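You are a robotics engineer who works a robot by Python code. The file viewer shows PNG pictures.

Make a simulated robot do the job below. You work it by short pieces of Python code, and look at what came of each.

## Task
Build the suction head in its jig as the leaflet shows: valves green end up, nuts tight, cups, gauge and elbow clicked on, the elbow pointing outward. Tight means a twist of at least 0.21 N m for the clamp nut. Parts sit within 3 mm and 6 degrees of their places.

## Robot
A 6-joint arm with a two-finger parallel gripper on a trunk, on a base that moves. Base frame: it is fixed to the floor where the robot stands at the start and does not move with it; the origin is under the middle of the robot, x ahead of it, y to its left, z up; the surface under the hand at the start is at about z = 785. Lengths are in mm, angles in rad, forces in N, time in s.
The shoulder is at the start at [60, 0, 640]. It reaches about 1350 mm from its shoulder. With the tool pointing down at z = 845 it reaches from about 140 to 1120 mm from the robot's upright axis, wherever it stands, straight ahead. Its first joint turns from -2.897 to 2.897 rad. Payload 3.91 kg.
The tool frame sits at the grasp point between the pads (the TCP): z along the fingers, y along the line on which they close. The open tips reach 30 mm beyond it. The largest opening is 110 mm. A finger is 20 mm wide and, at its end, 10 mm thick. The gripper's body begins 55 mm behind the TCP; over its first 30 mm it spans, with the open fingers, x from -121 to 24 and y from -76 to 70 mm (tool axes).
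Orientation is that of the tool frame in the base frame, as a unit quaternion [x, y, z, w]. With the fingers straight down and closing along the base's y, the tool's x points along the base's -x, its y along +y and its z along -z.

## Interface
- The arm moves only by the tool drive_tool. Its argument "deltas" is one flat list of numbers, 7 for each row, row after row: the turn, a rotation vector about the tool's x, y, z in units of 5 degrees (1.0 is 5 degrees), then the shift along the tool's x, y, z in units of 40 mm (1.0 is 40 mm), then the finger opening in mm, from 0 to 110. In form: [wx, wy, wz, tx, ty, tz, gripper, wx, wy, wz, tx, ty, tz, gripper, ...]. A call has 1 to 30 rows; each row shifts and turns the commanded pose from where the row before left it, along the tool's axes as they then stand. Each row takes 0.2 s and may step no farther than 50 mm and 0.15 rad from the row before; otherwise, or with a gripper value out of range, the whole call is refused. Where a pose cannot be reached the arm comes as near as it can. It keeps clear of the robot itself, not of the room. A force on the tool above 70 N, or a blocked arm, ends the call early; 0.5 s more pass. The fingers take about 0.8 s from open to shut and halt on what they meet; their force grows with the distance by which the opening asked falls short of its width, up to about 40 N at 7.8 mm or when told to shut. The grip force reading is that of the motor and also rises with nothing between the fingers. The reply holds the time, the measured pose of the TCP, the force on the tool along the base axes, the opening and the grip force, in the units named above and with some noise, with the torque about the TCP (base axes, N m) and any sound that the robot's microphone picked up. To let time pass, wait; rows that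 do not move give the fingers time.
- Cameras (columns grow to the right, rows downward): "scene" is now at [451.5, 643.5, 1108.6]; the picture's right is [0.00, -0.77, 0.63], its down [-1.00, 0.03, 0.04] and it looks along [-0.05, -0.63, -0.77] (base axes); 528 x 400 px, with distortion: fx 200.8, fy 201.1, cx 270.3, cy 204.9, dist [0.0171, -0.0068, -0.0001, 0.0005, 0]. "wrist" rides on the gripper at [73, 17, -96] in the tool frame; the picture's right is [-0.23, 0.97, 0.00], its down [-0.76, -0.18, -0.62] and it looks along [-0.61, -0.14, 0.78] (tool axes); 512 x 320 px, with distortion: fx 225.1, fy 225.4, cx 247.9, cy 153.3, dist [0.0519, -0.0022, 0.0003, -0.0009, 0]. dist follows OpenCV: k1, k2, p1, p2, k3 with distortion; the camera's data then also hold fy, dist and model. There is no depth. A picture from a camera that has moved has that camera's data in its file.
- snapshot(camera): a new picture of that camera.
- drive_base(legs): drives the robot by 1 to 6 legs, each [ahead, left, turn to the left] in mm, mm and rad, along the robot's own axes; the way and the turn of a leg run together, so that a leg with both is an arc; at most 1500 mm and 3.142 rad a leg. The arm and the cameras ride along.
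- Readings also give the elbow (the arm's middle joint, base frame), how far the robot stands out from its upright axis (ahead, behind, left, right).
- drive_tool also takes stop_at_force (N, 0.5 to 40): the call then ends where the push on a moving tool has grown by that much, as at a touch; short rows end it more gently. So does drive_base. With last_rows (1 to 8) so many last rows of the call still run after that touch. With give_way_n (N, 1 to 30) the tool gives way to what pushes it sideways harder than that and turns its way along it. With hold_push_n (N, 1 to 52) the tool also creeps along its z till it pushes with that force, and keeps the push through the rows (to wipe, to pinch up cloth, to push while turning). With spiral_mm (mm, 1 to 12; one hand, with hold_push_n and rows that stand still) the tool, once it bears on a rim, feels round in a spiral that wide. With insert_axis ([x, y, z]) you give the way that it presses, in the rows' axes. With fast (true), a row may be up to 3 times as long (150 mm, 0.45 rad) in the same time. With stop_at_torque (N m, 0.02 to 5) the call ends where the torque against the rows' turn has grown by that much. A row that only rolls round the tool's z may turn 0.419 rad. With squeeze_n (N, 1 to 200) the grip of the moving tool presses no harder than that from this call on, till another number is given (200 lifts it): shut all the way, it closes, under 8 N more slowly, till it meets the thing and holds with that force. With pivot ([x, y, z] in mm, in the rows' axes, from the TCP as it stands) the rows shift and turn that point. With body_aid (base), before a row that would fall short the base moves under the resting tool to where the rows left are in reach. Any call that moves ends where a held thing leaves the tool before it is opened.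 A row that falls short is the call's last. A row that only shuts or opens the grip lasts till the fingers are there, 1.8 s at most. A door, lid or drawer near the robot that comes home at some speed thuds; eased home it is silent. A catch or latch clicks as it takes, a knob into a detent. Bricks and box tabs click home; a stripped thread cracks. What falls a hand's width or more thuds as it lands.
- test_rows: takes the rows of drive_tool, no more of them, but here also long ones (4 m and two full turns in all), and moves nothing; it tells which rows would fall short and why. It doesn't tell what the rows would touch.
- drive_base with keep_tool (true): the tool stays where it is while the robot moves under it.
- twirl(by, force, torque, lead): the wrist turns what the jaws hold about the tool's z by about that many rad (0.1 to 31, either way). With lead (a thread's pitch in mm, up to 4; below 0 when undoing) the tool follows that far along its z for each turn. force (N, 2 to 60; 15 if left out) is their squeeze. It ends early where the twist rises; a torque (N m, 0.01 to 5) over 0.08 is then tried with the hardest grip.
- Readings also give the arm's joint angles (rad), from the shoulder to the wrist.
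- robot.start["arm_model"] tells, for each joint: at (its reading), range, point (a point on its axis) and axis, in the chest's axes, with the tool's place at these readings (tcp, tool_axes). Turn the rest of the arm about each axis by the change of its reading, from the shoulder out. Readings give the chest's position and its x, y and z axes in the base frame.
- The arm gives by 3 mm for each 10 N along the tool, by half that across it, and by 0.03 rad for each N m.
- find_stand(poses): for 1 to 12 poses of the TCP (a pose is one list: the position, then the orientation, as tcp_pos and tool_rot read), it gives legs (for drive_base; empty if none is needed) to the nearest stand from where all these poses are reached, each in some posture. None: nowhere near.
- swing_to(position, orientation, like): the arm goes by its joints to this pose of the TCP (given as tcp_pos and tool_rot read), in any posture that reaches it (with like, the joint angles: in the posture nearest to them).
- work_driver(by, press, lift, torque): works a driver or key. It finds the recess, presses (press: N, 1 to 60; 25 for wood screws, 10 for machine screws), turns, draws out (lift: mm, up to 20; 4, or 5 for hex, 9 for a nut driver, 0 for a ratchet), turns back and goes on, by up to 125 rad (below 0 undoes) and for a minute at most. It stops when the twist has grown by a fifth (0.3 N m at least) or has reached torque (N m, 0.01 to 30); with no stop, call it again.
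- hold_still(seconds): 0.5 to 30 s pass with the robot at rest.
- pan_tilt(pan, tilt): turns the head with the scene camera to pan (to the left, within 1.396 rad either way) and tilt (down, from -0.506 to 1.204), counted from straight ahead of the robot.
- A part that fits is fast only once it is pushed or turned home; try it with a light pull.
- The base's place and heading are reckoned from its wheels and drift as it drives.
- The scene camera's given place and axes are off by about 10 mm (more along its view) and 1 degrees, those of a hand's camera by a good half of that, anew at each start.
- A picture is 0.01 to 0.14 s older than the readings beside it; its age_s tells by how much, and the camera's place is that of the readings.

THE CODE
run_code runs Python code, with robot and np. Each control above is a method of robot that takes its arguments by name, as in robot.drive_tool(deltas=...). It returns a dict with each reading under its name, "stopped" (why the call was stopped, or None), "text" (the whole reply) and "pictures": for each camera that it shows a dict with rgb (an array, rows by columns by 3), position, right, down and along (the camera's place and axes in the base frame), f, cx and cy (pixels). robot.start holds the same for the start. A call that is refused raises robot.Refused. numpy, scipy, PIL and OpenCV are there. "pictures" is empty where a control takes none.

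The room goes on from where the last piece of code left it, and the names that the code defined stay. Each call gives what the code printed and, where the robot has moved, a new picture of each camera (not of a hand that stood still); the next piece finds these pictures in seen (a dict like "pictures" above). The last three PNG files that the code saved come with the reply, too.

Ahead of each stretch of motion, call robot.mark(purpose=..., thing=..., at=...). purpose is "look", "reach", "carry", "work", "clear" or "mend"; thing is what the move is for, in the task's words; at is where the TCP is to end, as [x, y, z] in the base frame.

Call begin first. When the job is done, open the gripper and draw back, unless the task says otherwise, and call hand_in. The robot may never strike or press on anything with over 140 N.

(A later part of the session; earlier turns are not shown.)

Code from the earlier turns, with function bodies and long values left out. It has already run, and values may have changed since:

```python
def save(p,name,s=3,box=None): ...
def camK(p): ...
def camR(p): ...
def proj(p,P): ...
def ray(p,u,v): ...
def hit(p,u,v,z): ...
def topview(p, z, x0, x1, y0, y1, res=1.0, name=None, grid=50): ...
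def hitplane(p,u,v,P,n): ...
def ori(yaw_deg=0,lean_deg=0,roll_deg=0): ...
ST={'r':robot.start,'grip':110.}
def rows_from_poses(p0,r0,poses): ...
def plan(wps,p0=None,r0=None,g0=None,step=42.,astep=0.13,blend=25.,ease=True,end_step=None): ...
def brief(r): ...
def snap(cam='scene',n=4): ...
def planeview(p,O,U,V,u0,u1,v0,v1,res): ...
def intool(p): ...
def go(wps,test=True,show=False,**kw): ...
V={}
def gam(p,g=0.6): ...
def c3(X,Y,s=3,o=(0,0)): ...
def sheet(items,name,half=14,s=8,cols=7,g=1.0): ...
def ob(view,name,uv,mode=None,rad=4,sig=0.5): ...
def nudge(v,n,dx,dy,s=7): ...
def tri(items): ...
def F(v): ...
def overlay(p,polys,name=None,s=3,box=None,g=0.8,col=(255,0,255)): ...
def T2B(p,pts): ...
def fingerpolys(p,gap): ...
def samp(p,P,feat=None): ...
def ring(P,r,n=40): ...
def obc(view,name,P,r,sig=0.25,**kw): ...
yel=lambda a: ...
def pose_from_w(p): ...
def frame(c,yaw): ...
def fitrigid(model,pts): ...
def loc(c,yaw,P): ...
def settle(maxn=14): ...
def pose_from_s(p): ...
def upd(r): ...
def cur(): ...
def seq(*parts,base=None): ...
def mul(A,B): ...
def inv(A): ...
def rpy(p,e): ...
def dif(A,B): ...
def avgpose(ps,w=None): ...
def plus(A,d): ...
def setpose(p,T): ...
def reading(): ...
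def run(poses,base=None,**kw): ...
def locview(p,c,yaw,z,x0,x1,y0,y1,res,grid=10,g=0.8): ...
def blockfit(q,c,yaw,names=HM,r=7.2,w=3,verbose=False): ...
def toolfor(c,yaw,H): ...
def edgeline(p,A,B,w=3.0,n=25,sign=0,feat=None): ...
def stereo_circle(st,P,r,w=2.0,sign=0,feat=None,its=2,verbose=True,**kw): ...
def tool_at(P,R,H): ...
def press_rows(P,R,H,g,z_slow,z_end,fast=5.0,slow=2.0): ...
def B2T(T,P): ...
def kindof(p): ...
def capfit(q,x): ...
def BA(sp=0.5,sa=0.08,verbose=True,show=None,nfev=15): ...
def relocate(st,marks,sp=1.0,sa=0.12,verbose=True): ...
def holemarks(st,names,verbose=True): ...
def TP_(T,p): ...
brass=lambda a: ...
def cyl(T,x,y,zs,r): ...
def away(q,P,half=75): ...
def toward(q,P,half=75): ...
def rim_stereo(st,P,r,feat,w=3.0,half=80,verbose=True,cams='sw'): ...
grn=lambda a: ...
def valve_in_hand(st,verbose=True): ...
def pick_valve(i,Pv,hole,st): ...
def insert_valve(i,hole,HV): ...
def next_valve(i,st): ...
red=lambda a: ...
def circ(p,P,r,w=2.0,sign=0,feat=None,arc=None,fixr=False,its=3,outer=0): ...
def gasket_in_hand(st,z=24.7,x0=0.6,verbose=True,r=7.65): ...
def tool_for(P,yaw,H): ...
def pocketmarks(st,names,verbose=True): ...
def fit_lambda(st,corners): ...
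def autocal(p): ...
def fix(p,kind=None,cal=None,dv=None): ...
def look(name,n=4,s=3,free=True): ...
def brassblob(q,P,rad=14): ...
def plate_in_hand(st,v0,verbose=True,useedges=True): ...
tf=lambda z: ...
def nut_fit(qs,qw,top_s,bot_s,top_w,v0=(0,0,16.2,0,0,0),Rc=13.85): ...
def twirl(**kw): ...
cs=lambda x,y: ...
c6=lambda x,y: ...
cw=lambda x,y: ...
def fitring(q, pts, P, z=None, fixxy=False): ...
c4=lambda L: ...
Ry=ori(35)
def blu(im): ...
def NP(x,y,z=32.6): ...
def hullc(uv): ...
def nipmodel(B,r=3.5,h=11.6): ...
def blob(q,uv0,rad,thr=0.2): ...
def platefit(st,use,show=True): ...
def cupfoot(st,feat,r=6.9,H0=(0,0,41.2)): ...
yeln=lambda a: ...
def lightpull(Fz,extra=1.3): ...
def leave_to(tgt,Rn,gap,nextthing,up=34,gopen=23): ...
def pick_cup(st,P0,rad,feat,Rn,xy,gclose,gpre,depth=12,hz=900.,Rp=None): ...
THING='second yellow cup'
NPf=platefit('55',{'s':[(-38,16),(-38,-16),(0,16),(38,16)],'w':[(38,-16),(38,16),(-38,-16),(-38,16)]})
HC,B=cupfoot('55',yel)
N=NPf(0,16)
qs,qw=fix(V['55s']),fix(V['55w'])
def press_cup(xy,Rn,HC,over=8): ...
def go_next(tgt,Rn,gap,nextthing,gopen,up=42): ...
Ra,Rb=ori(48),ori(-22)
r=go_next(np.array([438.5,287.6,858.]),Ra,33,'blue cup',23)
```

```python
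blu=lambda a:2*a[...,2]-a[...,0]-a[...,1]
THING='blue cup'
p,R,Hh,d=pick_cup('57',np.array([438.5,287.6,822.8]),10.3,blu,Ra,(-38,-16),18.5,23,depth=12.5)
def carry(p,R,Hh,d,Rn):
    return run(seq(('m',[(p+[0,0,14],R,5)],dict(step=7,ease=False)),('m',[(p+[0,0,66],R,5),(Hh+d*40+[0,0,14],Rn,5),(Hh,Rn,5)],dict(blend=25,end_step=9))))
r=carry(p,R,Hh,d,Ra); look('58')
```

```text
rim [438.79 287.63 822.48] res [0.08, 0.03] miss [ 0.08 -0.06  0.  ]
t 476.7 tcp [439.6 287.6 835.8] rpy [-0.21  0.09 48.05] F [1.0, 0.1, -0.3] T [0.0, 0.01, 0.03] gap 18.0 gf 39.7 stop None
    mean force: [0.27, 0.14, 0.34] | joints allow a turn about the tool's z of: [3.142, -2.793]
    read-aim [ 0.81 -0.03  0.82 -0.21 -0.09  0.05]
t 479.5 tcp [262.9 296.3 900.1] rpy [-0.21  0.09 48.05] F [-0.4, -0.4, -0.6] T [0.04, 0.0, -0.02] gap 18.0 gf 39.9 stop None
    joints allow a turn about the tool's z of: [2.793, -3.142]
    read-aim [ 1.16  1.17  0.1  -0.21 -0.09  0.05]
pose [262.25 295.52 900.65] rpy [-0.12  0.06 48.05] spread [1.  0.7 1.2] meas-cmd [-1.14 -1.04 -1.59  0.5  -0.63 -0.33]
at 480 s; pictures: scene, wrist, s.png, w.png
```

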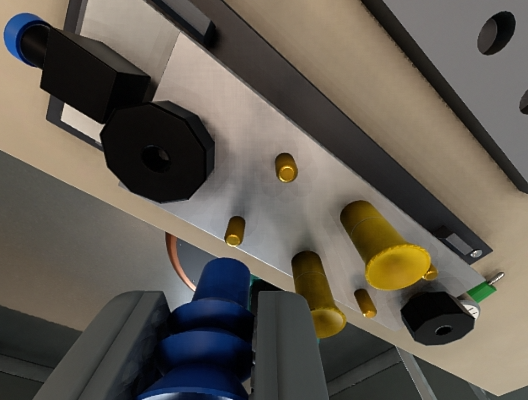

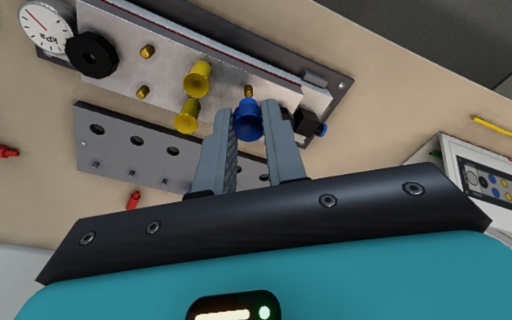

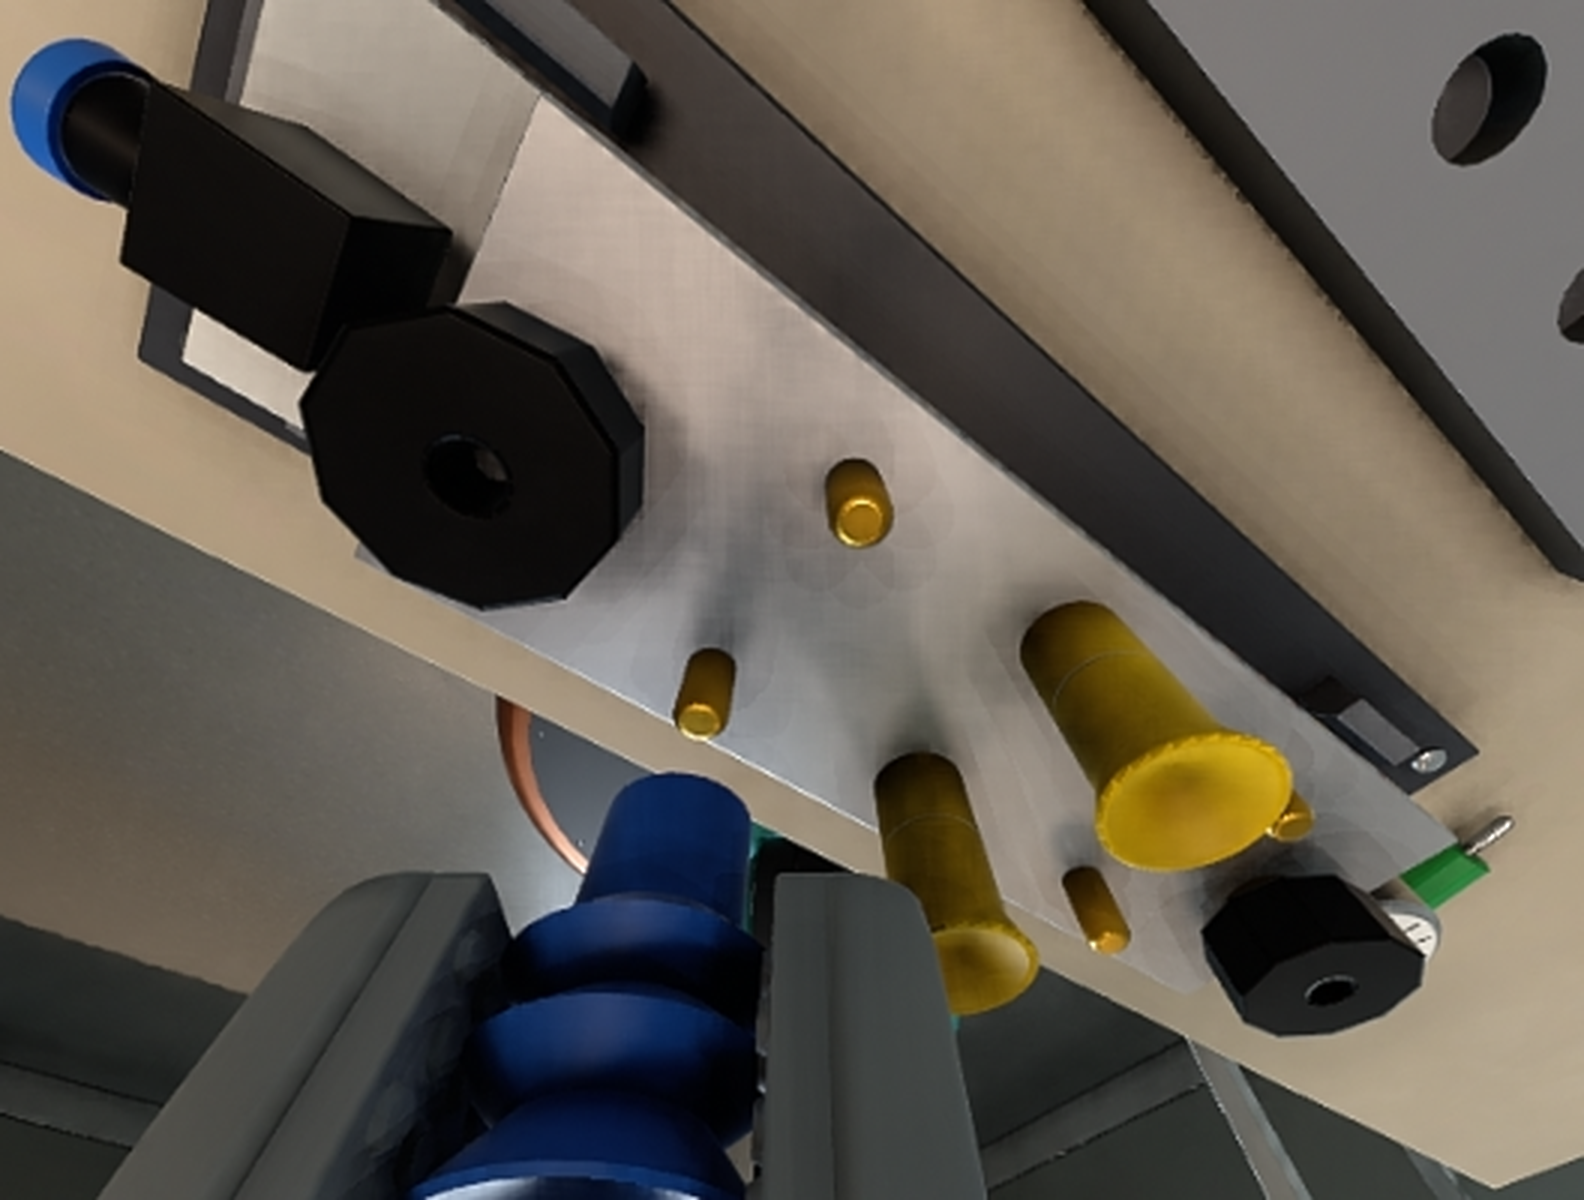

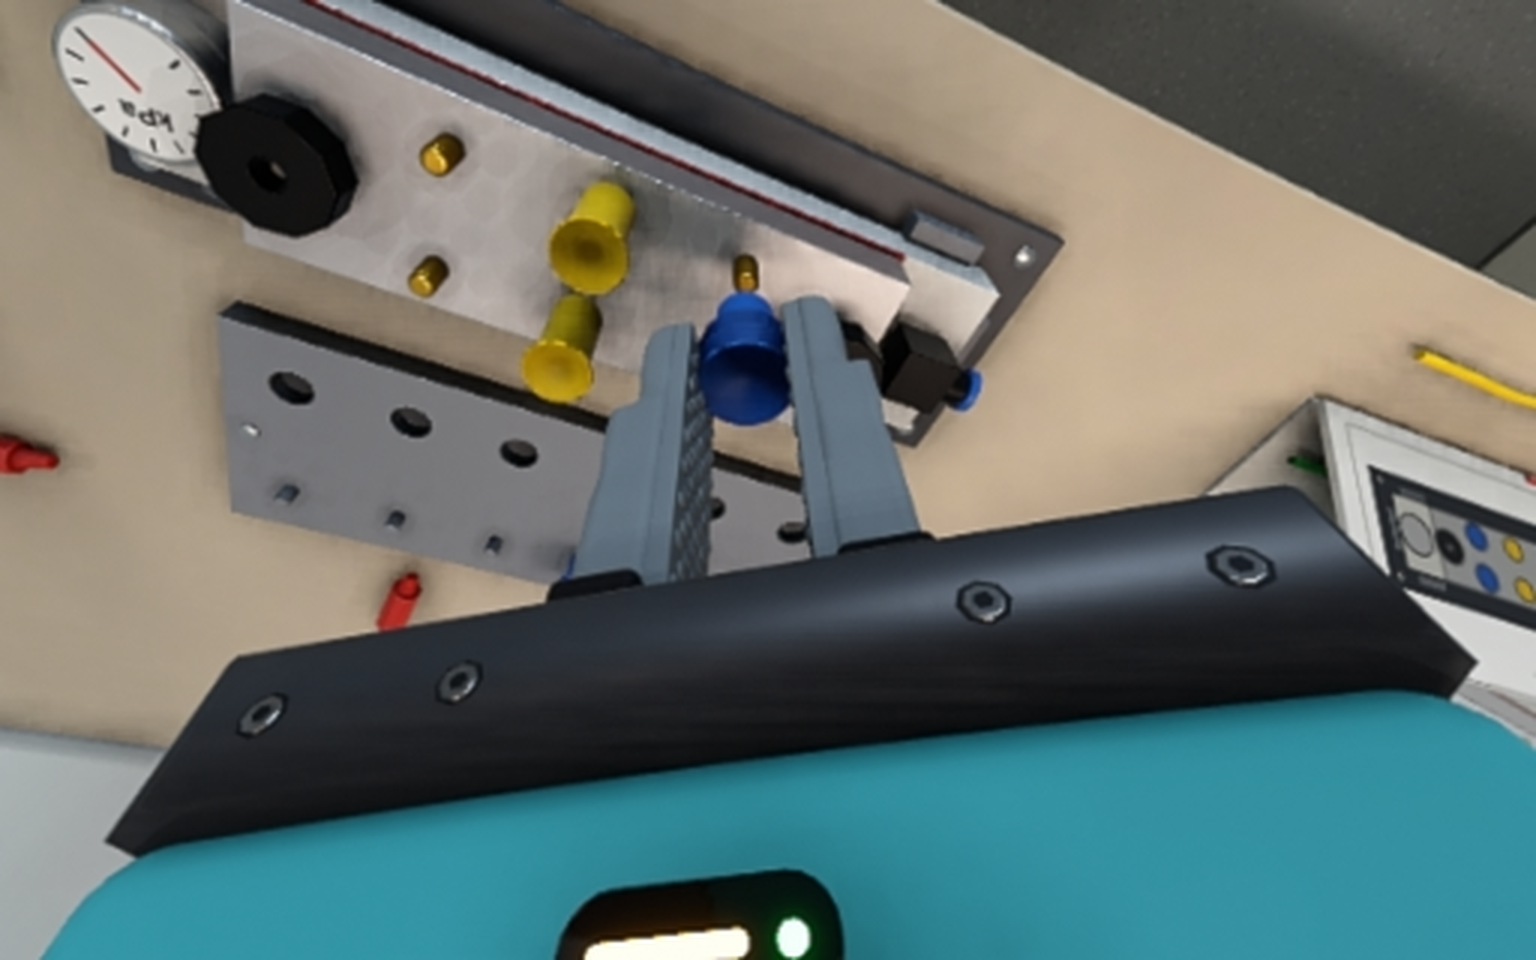

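```python
NPf=platefit('58',{'s':[(-38,16),(-38,-16),(38,-16)],'w':[(38,-16),(38,16),(-38,-16)]})
HC,B=cupfoot('58',blu,H0=(0.8,0,41.5)); N=NPf(-38,-16); print(N,B)
def showfit(st,B,N):
    qs,qw=fix(V[st+'s']),fix(V[st+'w'])
    overlay(qs,[ring(B,6.9),ring(B+[0,0,16],10.3),ring(B+[0,0,21.7],10.3),ring(B+[0,0,29.2],10.3),ring(N,2.3),ring(N-[0,0,11.6],3.5)],'a.png',s=5,box=(125,200,285,400),g=0.55)
    overlay(qw,[ring(B,6.9),ring(B+[0,0,29.2],10.3),ring(N,2.3),ring(N-[0,0,11.6],3.5)],'b.png',s=10,box=(220,75,280,150),g=0.6)
showfit('58',B,N)
def clearance(xy,Rn,gap,others):
    c=NP(*xy); out={}
    for nm,(o,rad) in others.items():
        v=Rn.inv().apply(NP(*o)-c); dx=max(abs(v[0])-10,0); dy=max(gap/2-abs(v[1]),abs(v[1])-gap/2-10,0); out[nm]=round(float(np.hypot(dx,dy)-rad),1)
    return out
OT={'nutL':((-70,0),13.9),'nutR':((70,0),13.9),'yA':((0,16),9),'yB':((0,-16),9)}
print(clearance((-38,-16),Ra,26,OT)); print(clearance((38,-16),Rb,26,OT))
print(clearance((-38,16),Rb,26,dict(OT,b=((-38,-16),10.3)))); print(clearance((38,16),Ra,26,dict(OT,b=((38,-16),10.3))))
```

```text
plate [ 0.37 -0.62  0.4   0.09]
   ('s', -38, 16) [-0.34 -0.18] 0.96
   ('s', -38, -16) [ 0.31 -0.09] 0.9
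   ('s', 38, -16) [0.19 0.29] 0.93
   ('w', 38, -16) [ 0.08 -0.22] 0.85
   ('w', 38, 16) [ 0.14 -0.14] 0.8
   ('w', -38, -16) [-0.16  0.02] 0.73
foot in hand [ 0.84  0.17 40.66] res [0.02, 0.07] miss [ 0.08 -0.15  0.  ]
[260.32582247 294.70967627 842.98850893] [261.59275199 294.91866617 859.99091994]
{'nutL': 7.5, 'nutR': 70.2, 'yA': 17.5, 'yB': 5.3}
{'nutL': 70.2, 'nutR': 7.6, 'yA': 17.5, 'yB': 5.3}
{'nutL': 7.6, 'nutR': 70.2, 'yA': 5.3, 'yB': 17.5, 'b': 5.9}
{'nutL': 70.2, 'nutR': 7.5, 'yA': 5.3, 'yB': 17.5, 'b': 5.9}
at 480 s; pictures: a.png, b.png
```

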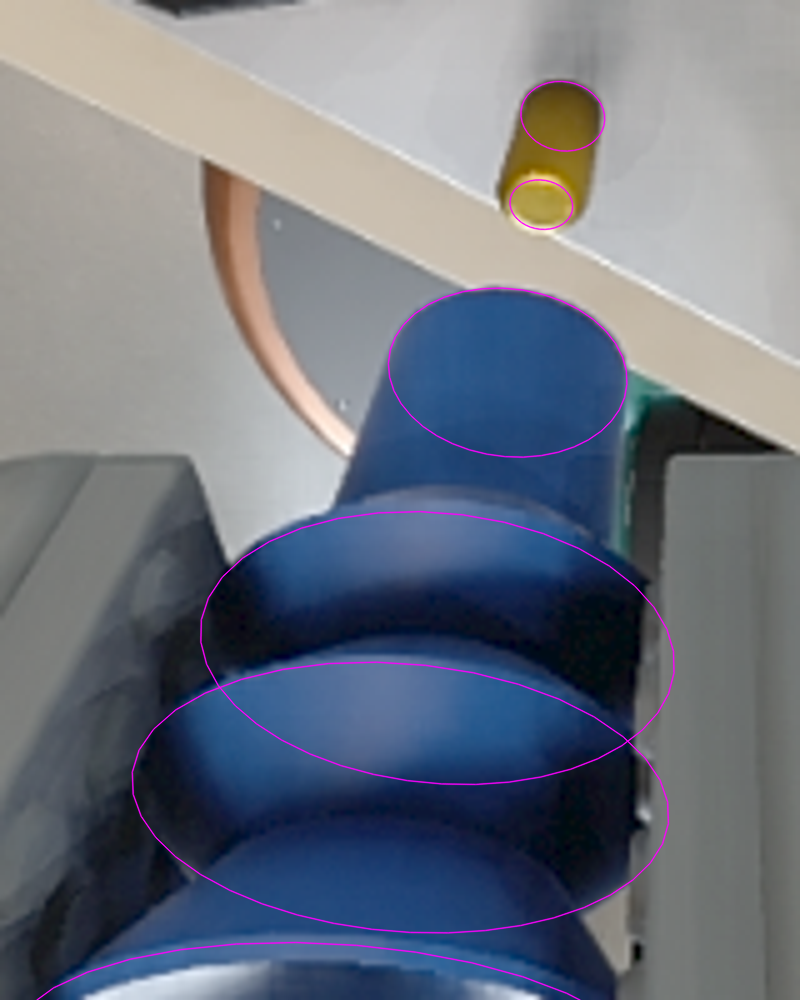

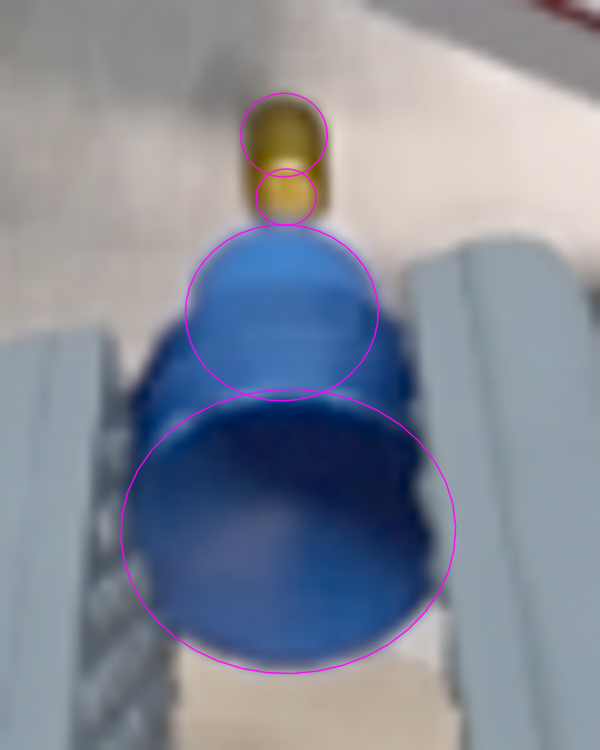

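```python
r=press_cup((-38,-16),Ra,HC)
if 'snap' in r['text'] and not r['stopped']:
    r=lightpull(r['force'][2],1.0)
look('59',free=False,s=0)
```

```text
t 483.1 tcp [261.5 295.6 872.5] rpy [-0.3  -0.12 48.05] F [5.0, 2.3, 17.9] T [-0.04, -0.04, 0.01] gap 18.0 gf 40.0 stop None
    joints allow a turn about the tool's z of: [2.793, -3.142] | heard: snap
    read-aim [ 0.49  0.38  8.45 -0.12 -0.3   0.05]
foot z 831.8 plate 831.4 heard snap
t 484.2 tcp [261.2 295.5 872.7] rpy [-0.24 -0.27 48.16] F [5.2, 3.4, 0.4] T [0.05, -0.25, 0.01] gap 18.0 gf 40.9 stop None
    mean force: [4.97, 1.99, 0.75] | joints allow a turn about the tool's z of: [2.793, -3.142]
    read-aim [ 0.19  0.28  0.76  0.04 -0.36  0.16]
pose [261.01 295.54 872.17] rpy [-0.33 -0.23 48.18] spread [0.3 0.7 1. ]
at 484 s; pictures: scene, wrist
```

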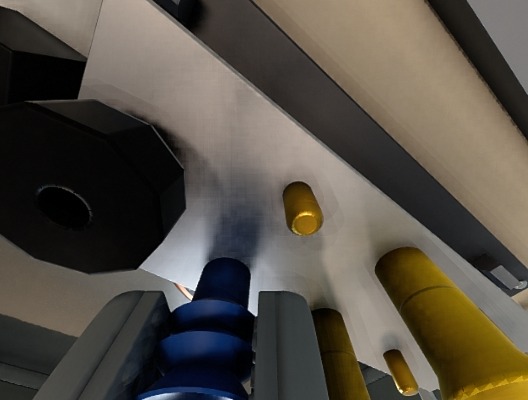

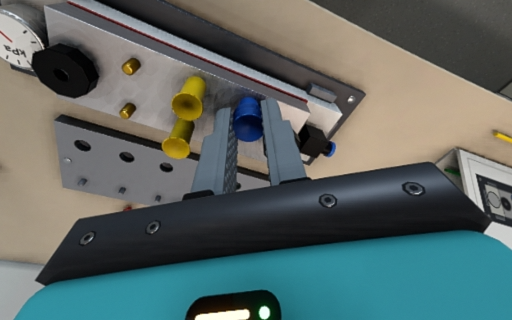

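```python
r=lightpull(0,1.4)
if r['mean force'][2]<-1.5:
    r=go_next(np.array([429.8,326.7,858.]),Rb,33,'second blue cup',25); look('60')
```

```text
t 485.3 tcp [261.4 295.6 872.6] rpy [-0.3  -0.12 48.16] F [2.8, 0.0, -5.6] T [0.02, -0.19, 0.01] gap 18.0 gf 39.2 stop None
    mean force: [3.64, 0.15, -5.36] | joints allow a turn about the tool's z of: [2.793, -3.142]
    read-aim [ 0.39  0.38 -0.74 -0.12 -0.3   0.16]
t 486.8 tcp [261.8 295.4 871.4] rpy [ 0.    0.   48.16] F [-0.3, 1.1, 0.4] T [0.0, 0.0, 0.0] gap 25.2 gf 0.1 stop None
    mean force: [-0.15, 0.62, -0.13] | joints allow a turn about the tool's z of: [2.793, -3.142]
    read-aim [ 0.79  0.18 -1.94  0.   -0.    0.16]
16 [[261.0, 295.0, 873.0], [261.0, 295.0, 891.0], [266.0, 296.0, 915.0], [282.0, 299.0, 913.0], [299.0, 302.0, 912.0]]
t 490.3 tcp [429.3 327.6 858.7] rpy [  0.02  -0.11 -21.9 ] F [0.5, -0.1, 0.5] T [0.01, 0.01, 0.01] gap 33.2 gf 0.0 stop None
    joints allow a turn about the tool's z of: [1.745, -4.014]
    read-aim [-0.5   0.9   0.7  -0.02 -0.11  0.1 ]
pose [429.14 327.35 857.54] rpy [  0.03   0.01 -21.97] spread [0.3 0.2 0.7] meas-cmd [-1.22 -1.19  0.9   0.6  -0.62 -0.3 ]
at 490 s; pictures: scene, wrist, s.png, w.png
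```

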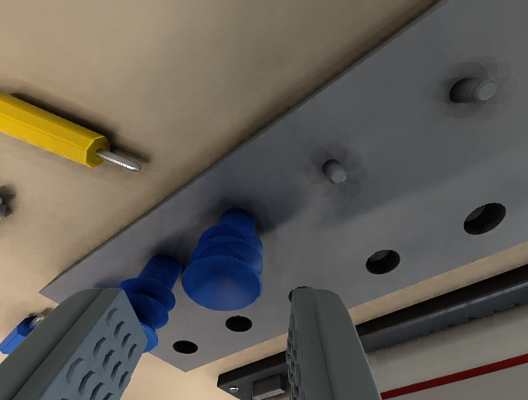

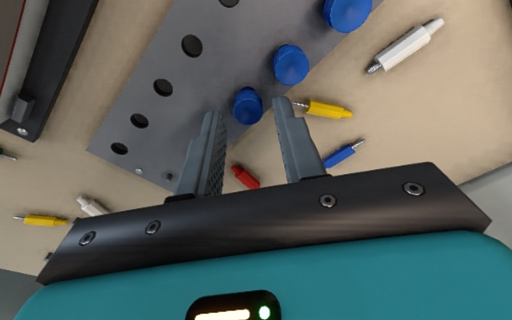

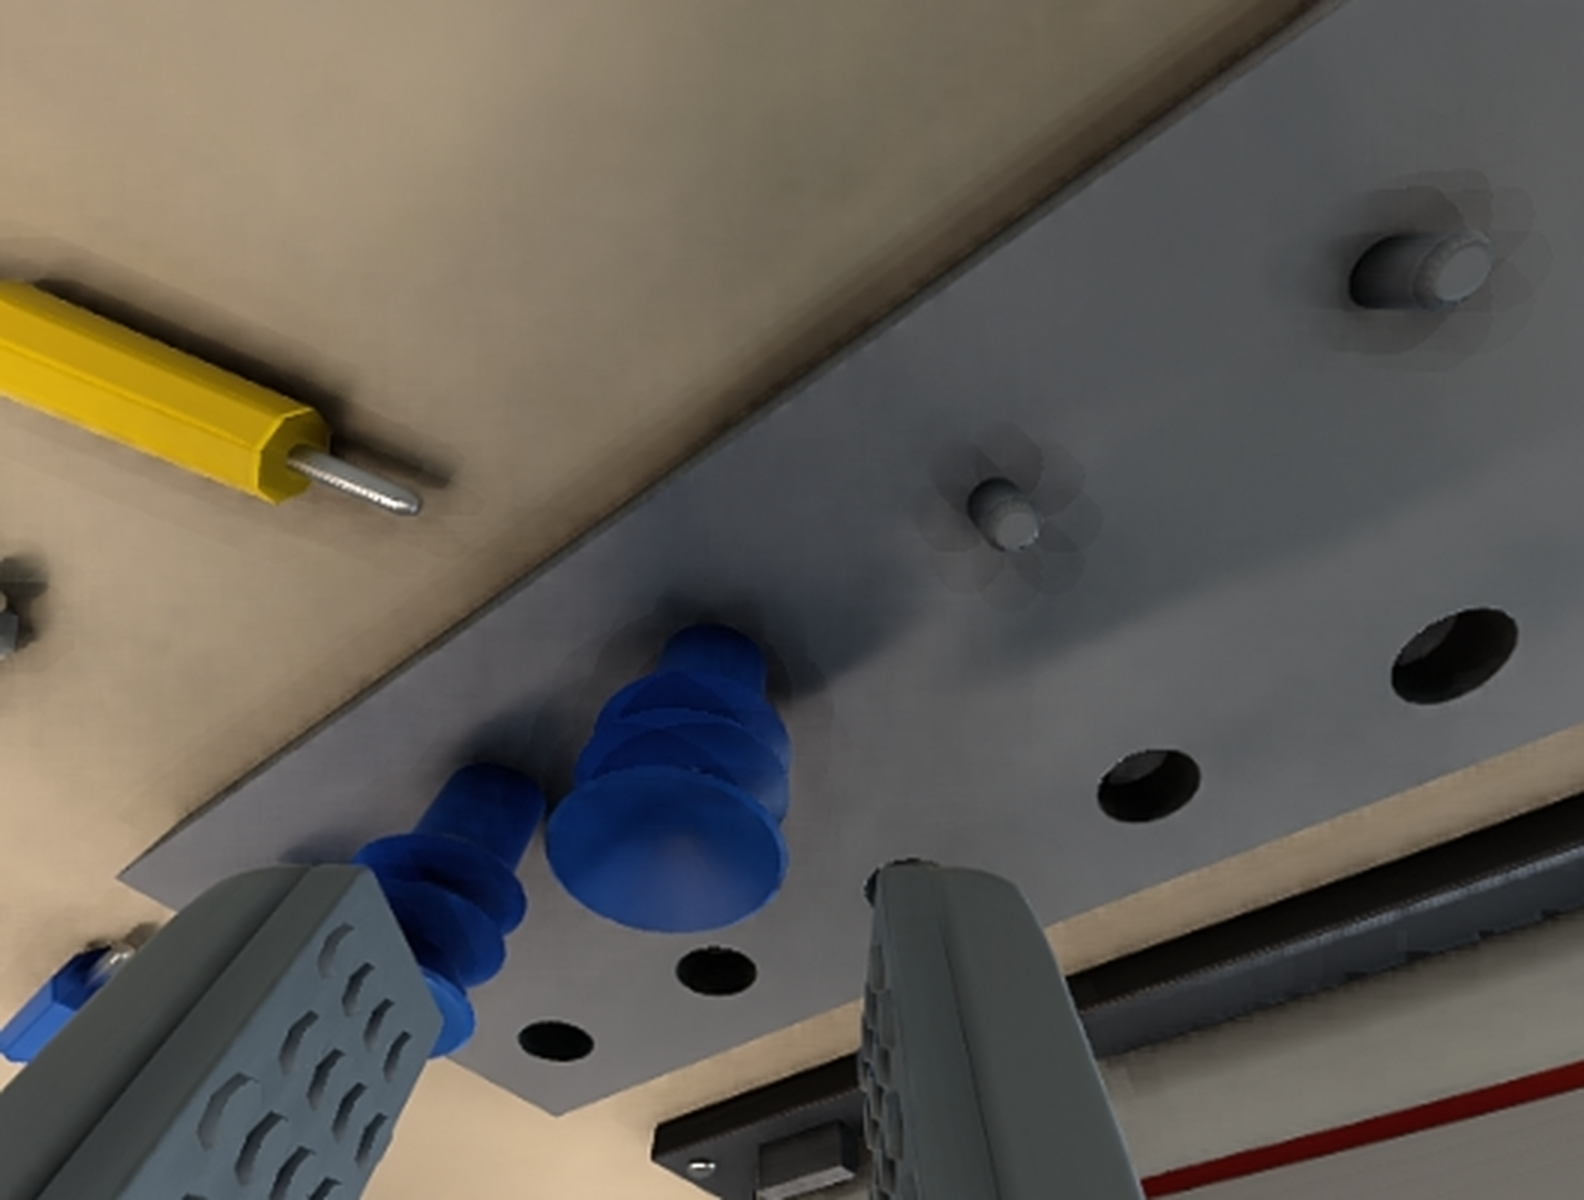

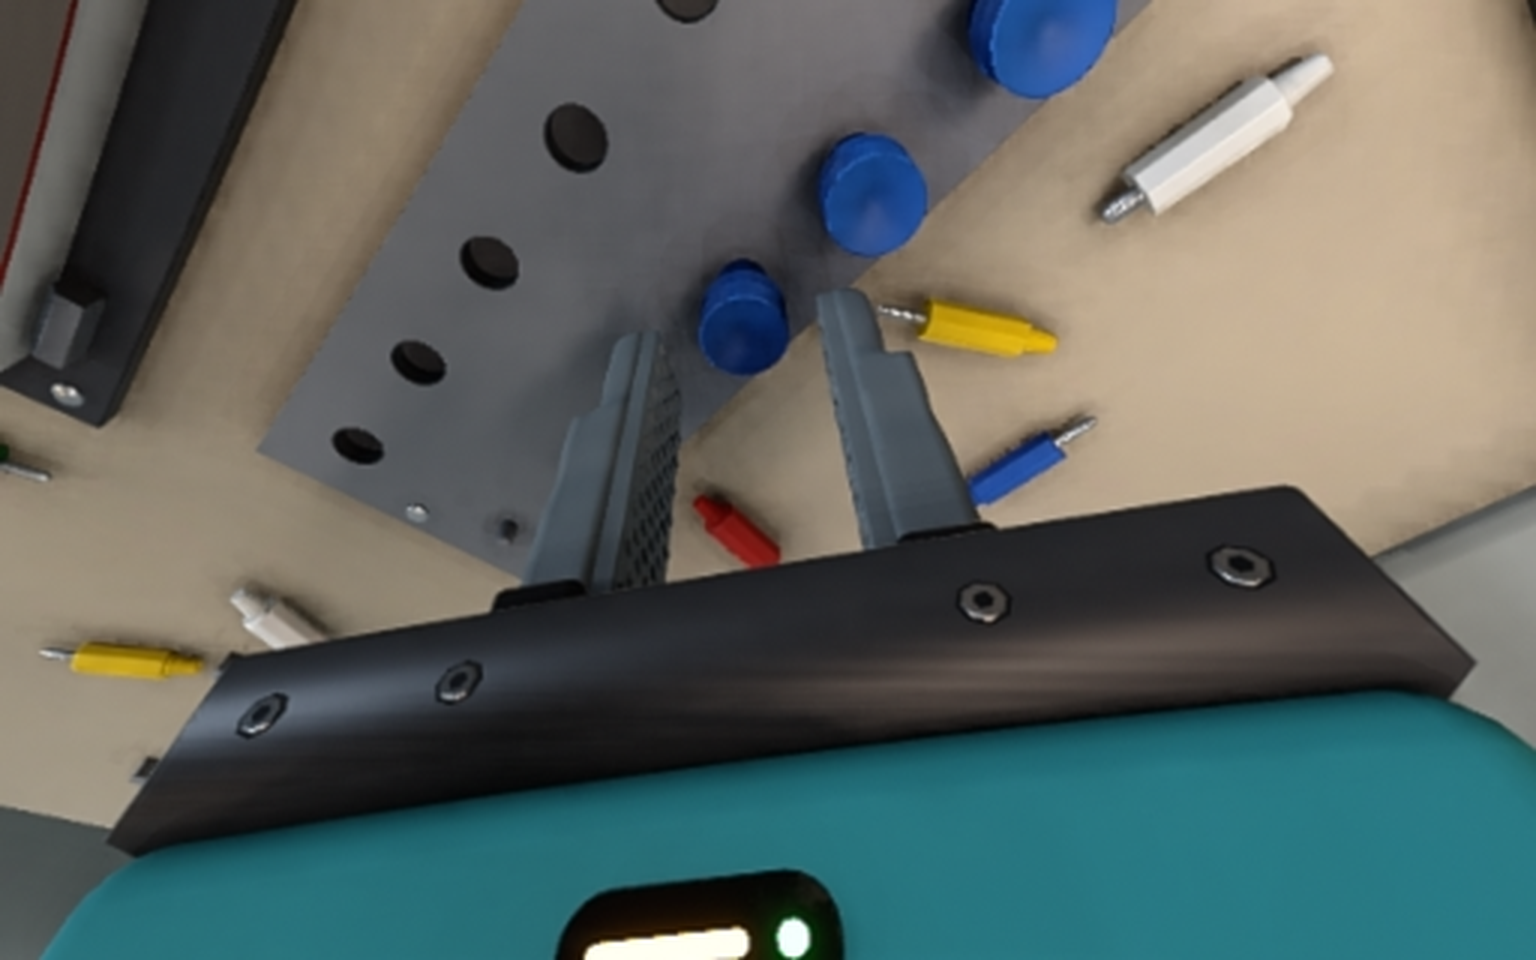

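```python
THING='second blue cup'
p,R,Hh,d=pick_cup('60',np.array([429.6,326.9,822.6]),10.3,blu,Rb,(38,-16),18.0,23,depth=12.5)
r=carry(p,R,Hh,d,Rb); look('61')
```

```text
rim [429.65 326.67 822.71] res [0.04, 0.06] miss [0.12 0.21 0.  ]
t 492.3 tcp [430.4 327.  836. ] rpy [ -0.25   0.07 -22.01] F [0.3, -0.3, 0.0] T [-0.02, 0.03, 0.06] gap 18.2 gf 40.5 stop None
    mean force: [0.04, 0.24, 0.13] | joints allow a turn about the tool's z of: [1.92, -4.014]
    read-aim [ 0.75  0.33  0.79 -0.2   0.16 -0.01]
t 495.1 tcp [279.  220.4 901.5] rpy [ -0.11  -0.02 -22.01] F [-0.2, 0.4, -0.8] T [-0.02, -0.01, 0.0] gap 18.2 gf 40.7 stop None
    joints allow a turn about the tool's z of: [1.745, -4.189]
    read-aim [ 0.11 -0.69  1.5  -0.11  0.02 -0.01]
pose [279.62 220.15 900.97] rpy [ -0.07   0.03 -21.95] spread [1.5 0.9 2.1] meas-cmd [-1.65 -2.19 -1.93  0.46 -0.43 -0.29]
at 495 s; pictures: scene, wrist, s.png, w.png
```

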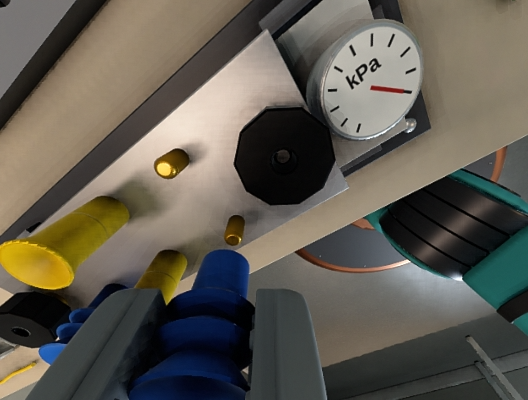

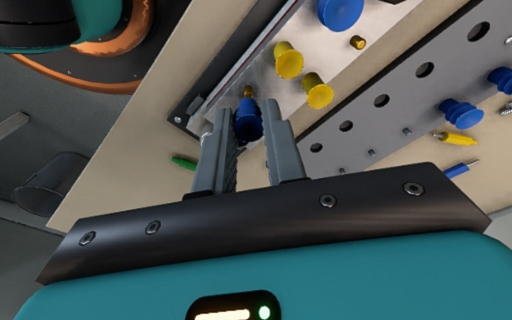

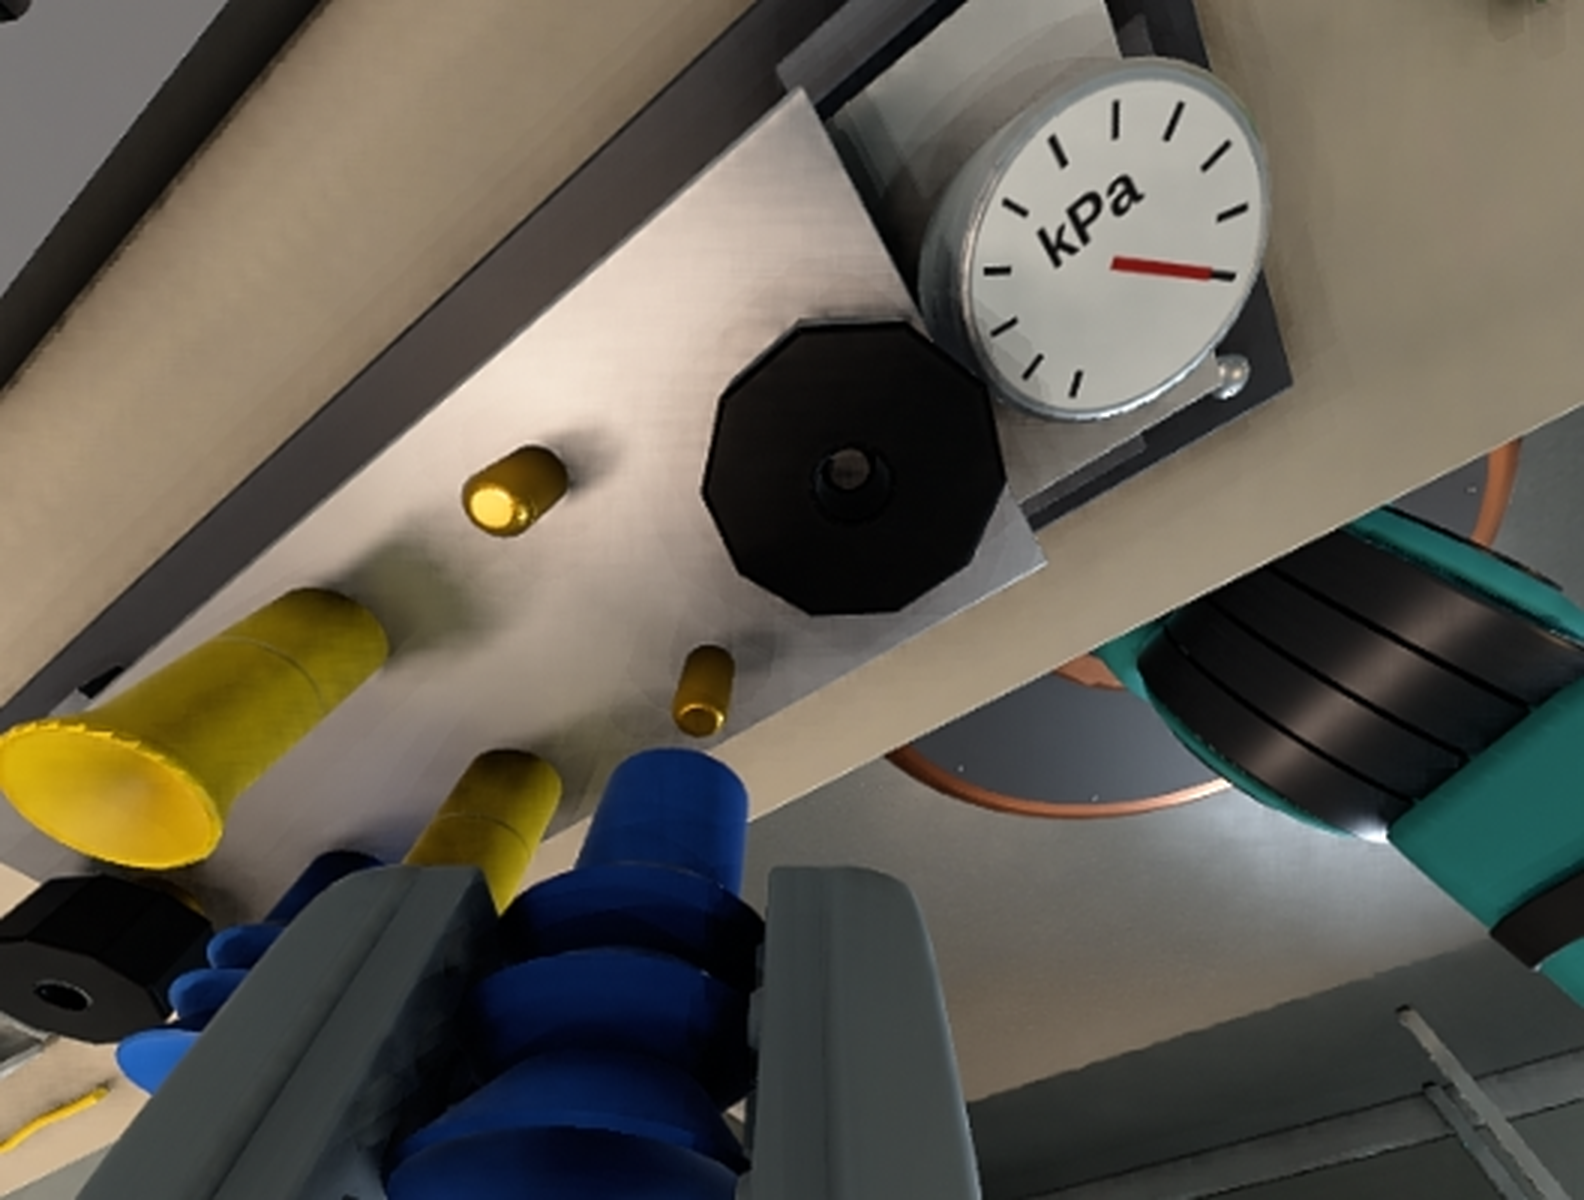

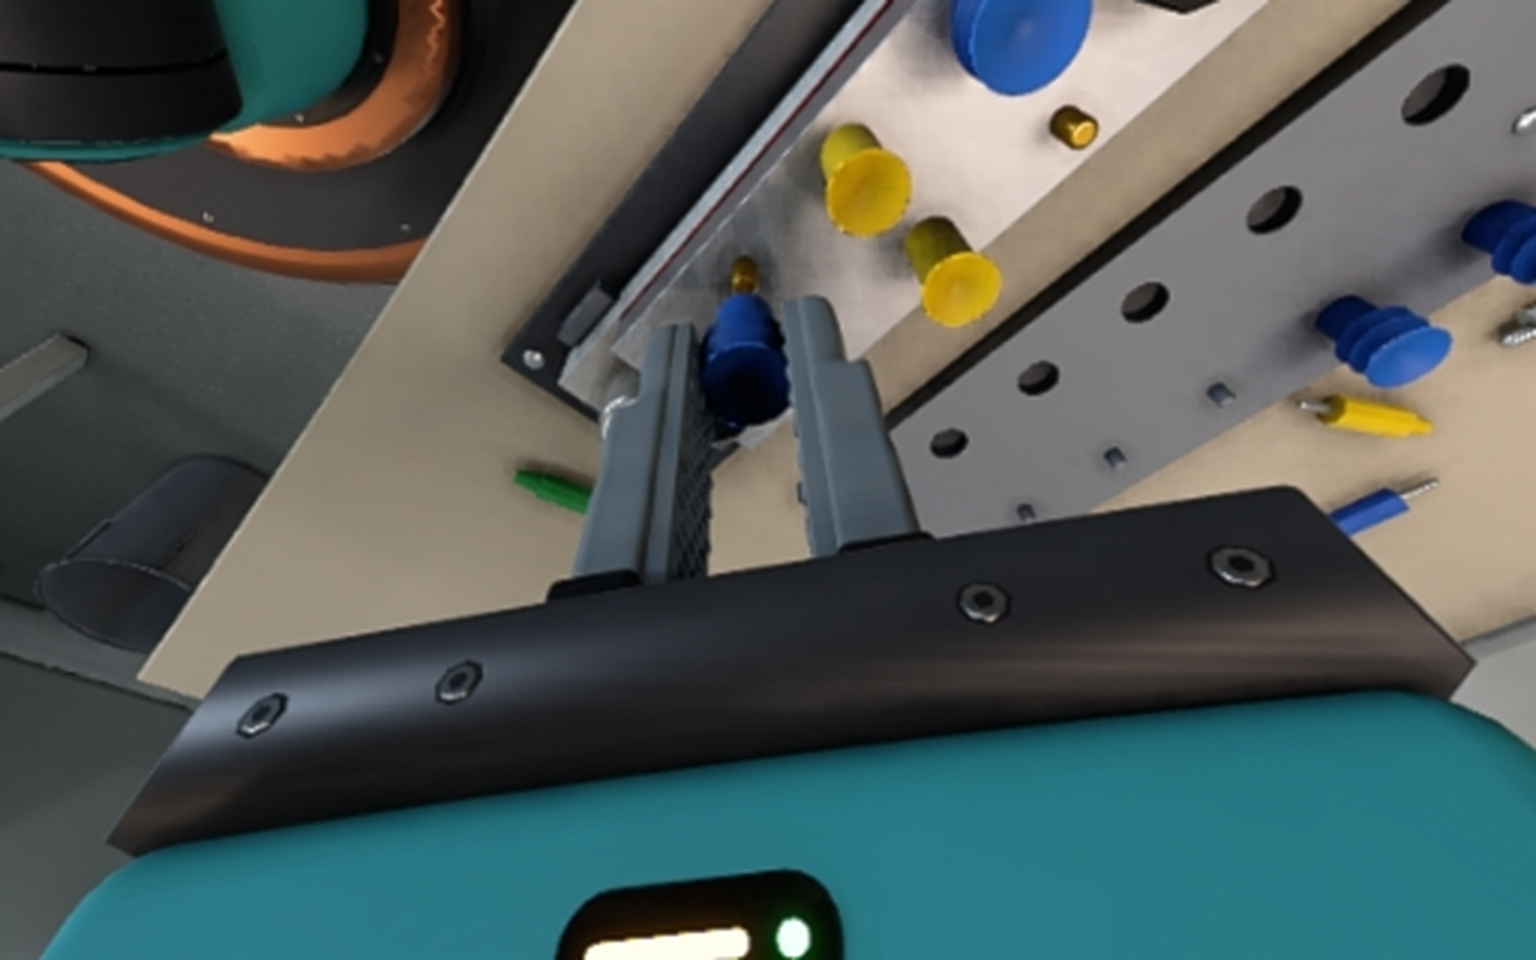

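```python
NPf=platefit('61',{'s':[(38,16),(38,-16)],'w':[(38,-16),(-38,16)]})
HC,B=cupfoot('61',blu,H0=(0,0,41.5)); N=NPf(38,-16); print(N,B)
showfit('61',B,N)
```

```text
plate [-0.2   0.54  1.75 -0.31]
   ('s', 38, 16) [ 0.21 -0.12] 1.02
   ('s', 38, -16) [-0.19  0.09] 0.99
   ('w', 38, -16) [0.26 0.14] 0.72
   ('w', -38, 16) [-0.1  -0.21] 0.86
foot in hand [-0.17  0.11 41.91] res [0.03, 0.08] miss [0.13 0.15 0.  ]
[278.3029394  221.56116236 844.33654422] [279.77882504 220.14751638 859.06459251]
at 495 s; pictures: a.png, b.png
```

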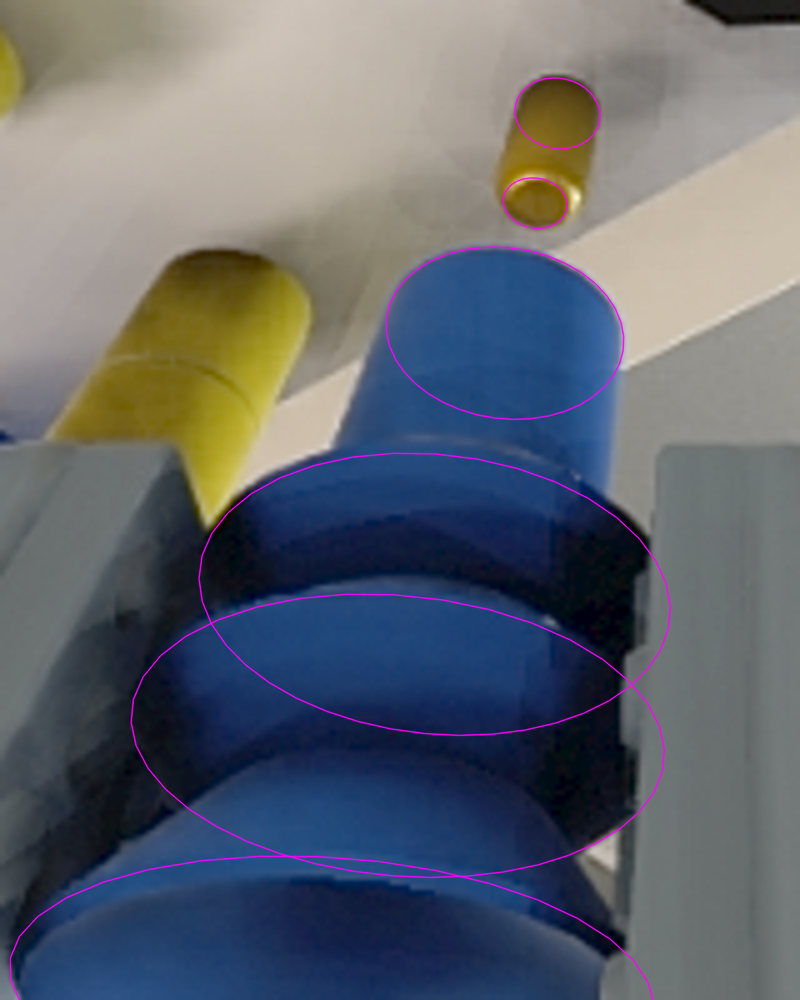

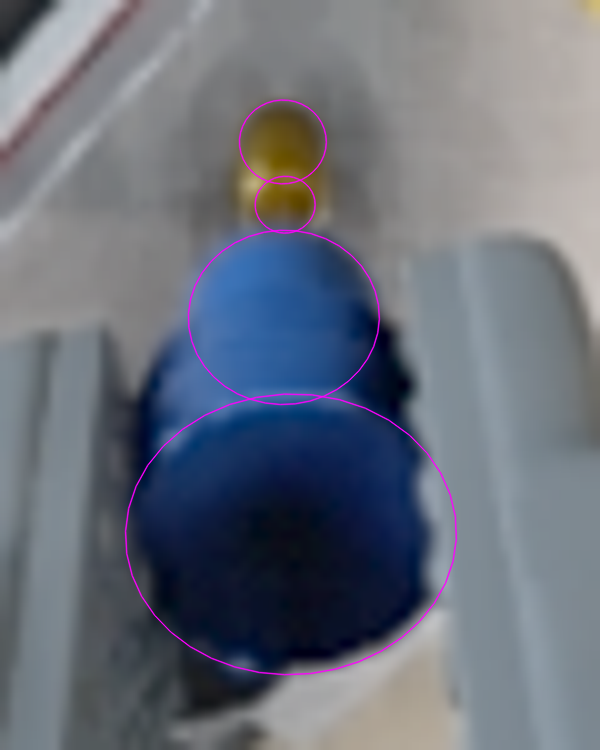

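```python
r=press_cup((38,-16),Rb,HC,over=7.5)
if 'snap' in r['text'] and not r['stopped']:
    r=lightpull(r['force'][2],1.6)
look('62',free=False,s=0)
```

```text
t 498.5 tcp [277.6 220.9 873.3] rpy [  0.13  -0.09 -21.9 ] F [0.9, -1.5, 15.4] T [-0.16, 0.1, -0.04] gap 18.2 gf 39.7 stop None
    joints allow a turn about the tool's z of: [1.745, -4.189] | heard: snap
    read-aim [-0.5  -0.62  6.15  0.09 -0.13  0.1 ]
foot z 831.4 plate 832.7 heard snap
t 499.6 tcp [277.7 220.9 873.4] rpy [  0.11   0.02 -21.9 ] F [1.4, -0.8, -2.8] T [-0.13, 0.03, 0.0] gap 18.2 gf 40.4 stop None
    mean force: [0.87, -0.74, -2.6] | joints allow a turn about the tool's z of: [1.745, -4.189]
    read-aim [-0.4  -0.62 -1.27  0.11 -0.02  0.1 ]
pose [277.57 220.91 873.46] rpy [  0.1    0.13 -21.88] spread [0.3 0.5 1.3]
at 500 s; pictures: scene, wrist
```

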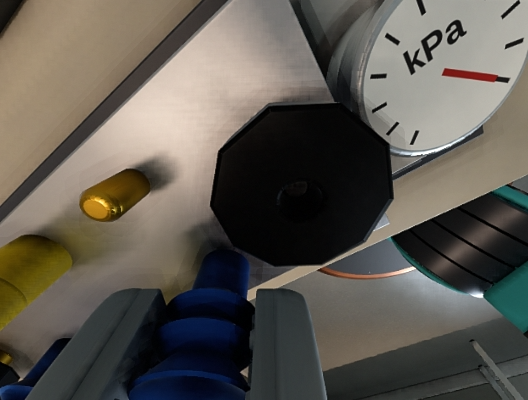

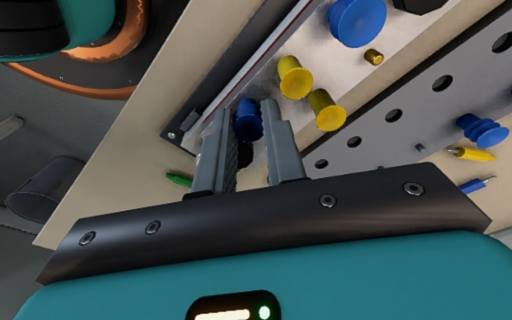

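```python
r=go_next(np.array([420.8,365.7,858.]),Rb,33,'third blue cup',25); look('63')
```

```text
t 500.4 tcp [277.5 222.1 873.9] rpy [  0.11   0.02 -21.9 ] F [0.2, 0.1, 0.0] T [-0.03, 0.03, 0.01] gap 25.1 gf 0.1 stop None
    mean force: [0.54, -0.33, -1.27] | joints allow a turn about the tool's z of: [1.745, -4.189]
    read-aim [-0.6   0.58 -0.77  0.11 -0.02  0.1 ]
11 [[278.0, 222.0, 875.0], [278.0, 222.0, 892.0], [286.0, 229.0, 916.0], [313.0, 257.0, 913.0], [341.0, 285.0, 909.0]]
t 502.9 tcp [420.5 367.9 859. ] rpy [  0.2    0.16 -21.9 ] F [0.2, -0.7, 0.9] T [-0.01, -0.03, -0.01] gap 33.2 gf 0.0 stop None
    joints allow a turn about the tool's z of: [1.745, -4.189]
    read-aim [-0.3   2.2   1.    0.25  0.07  0.1 ]
pose [419.96 366.63 857.52] rpy [  0.09   0.13 -21.94] spread [1.  2.1 1.3] meas-cmd [-1.11 -1.27  1.31  0.68 -0.32 -0.22]
at 503 s; pictures: scene, wrist, s.png, w.png
```

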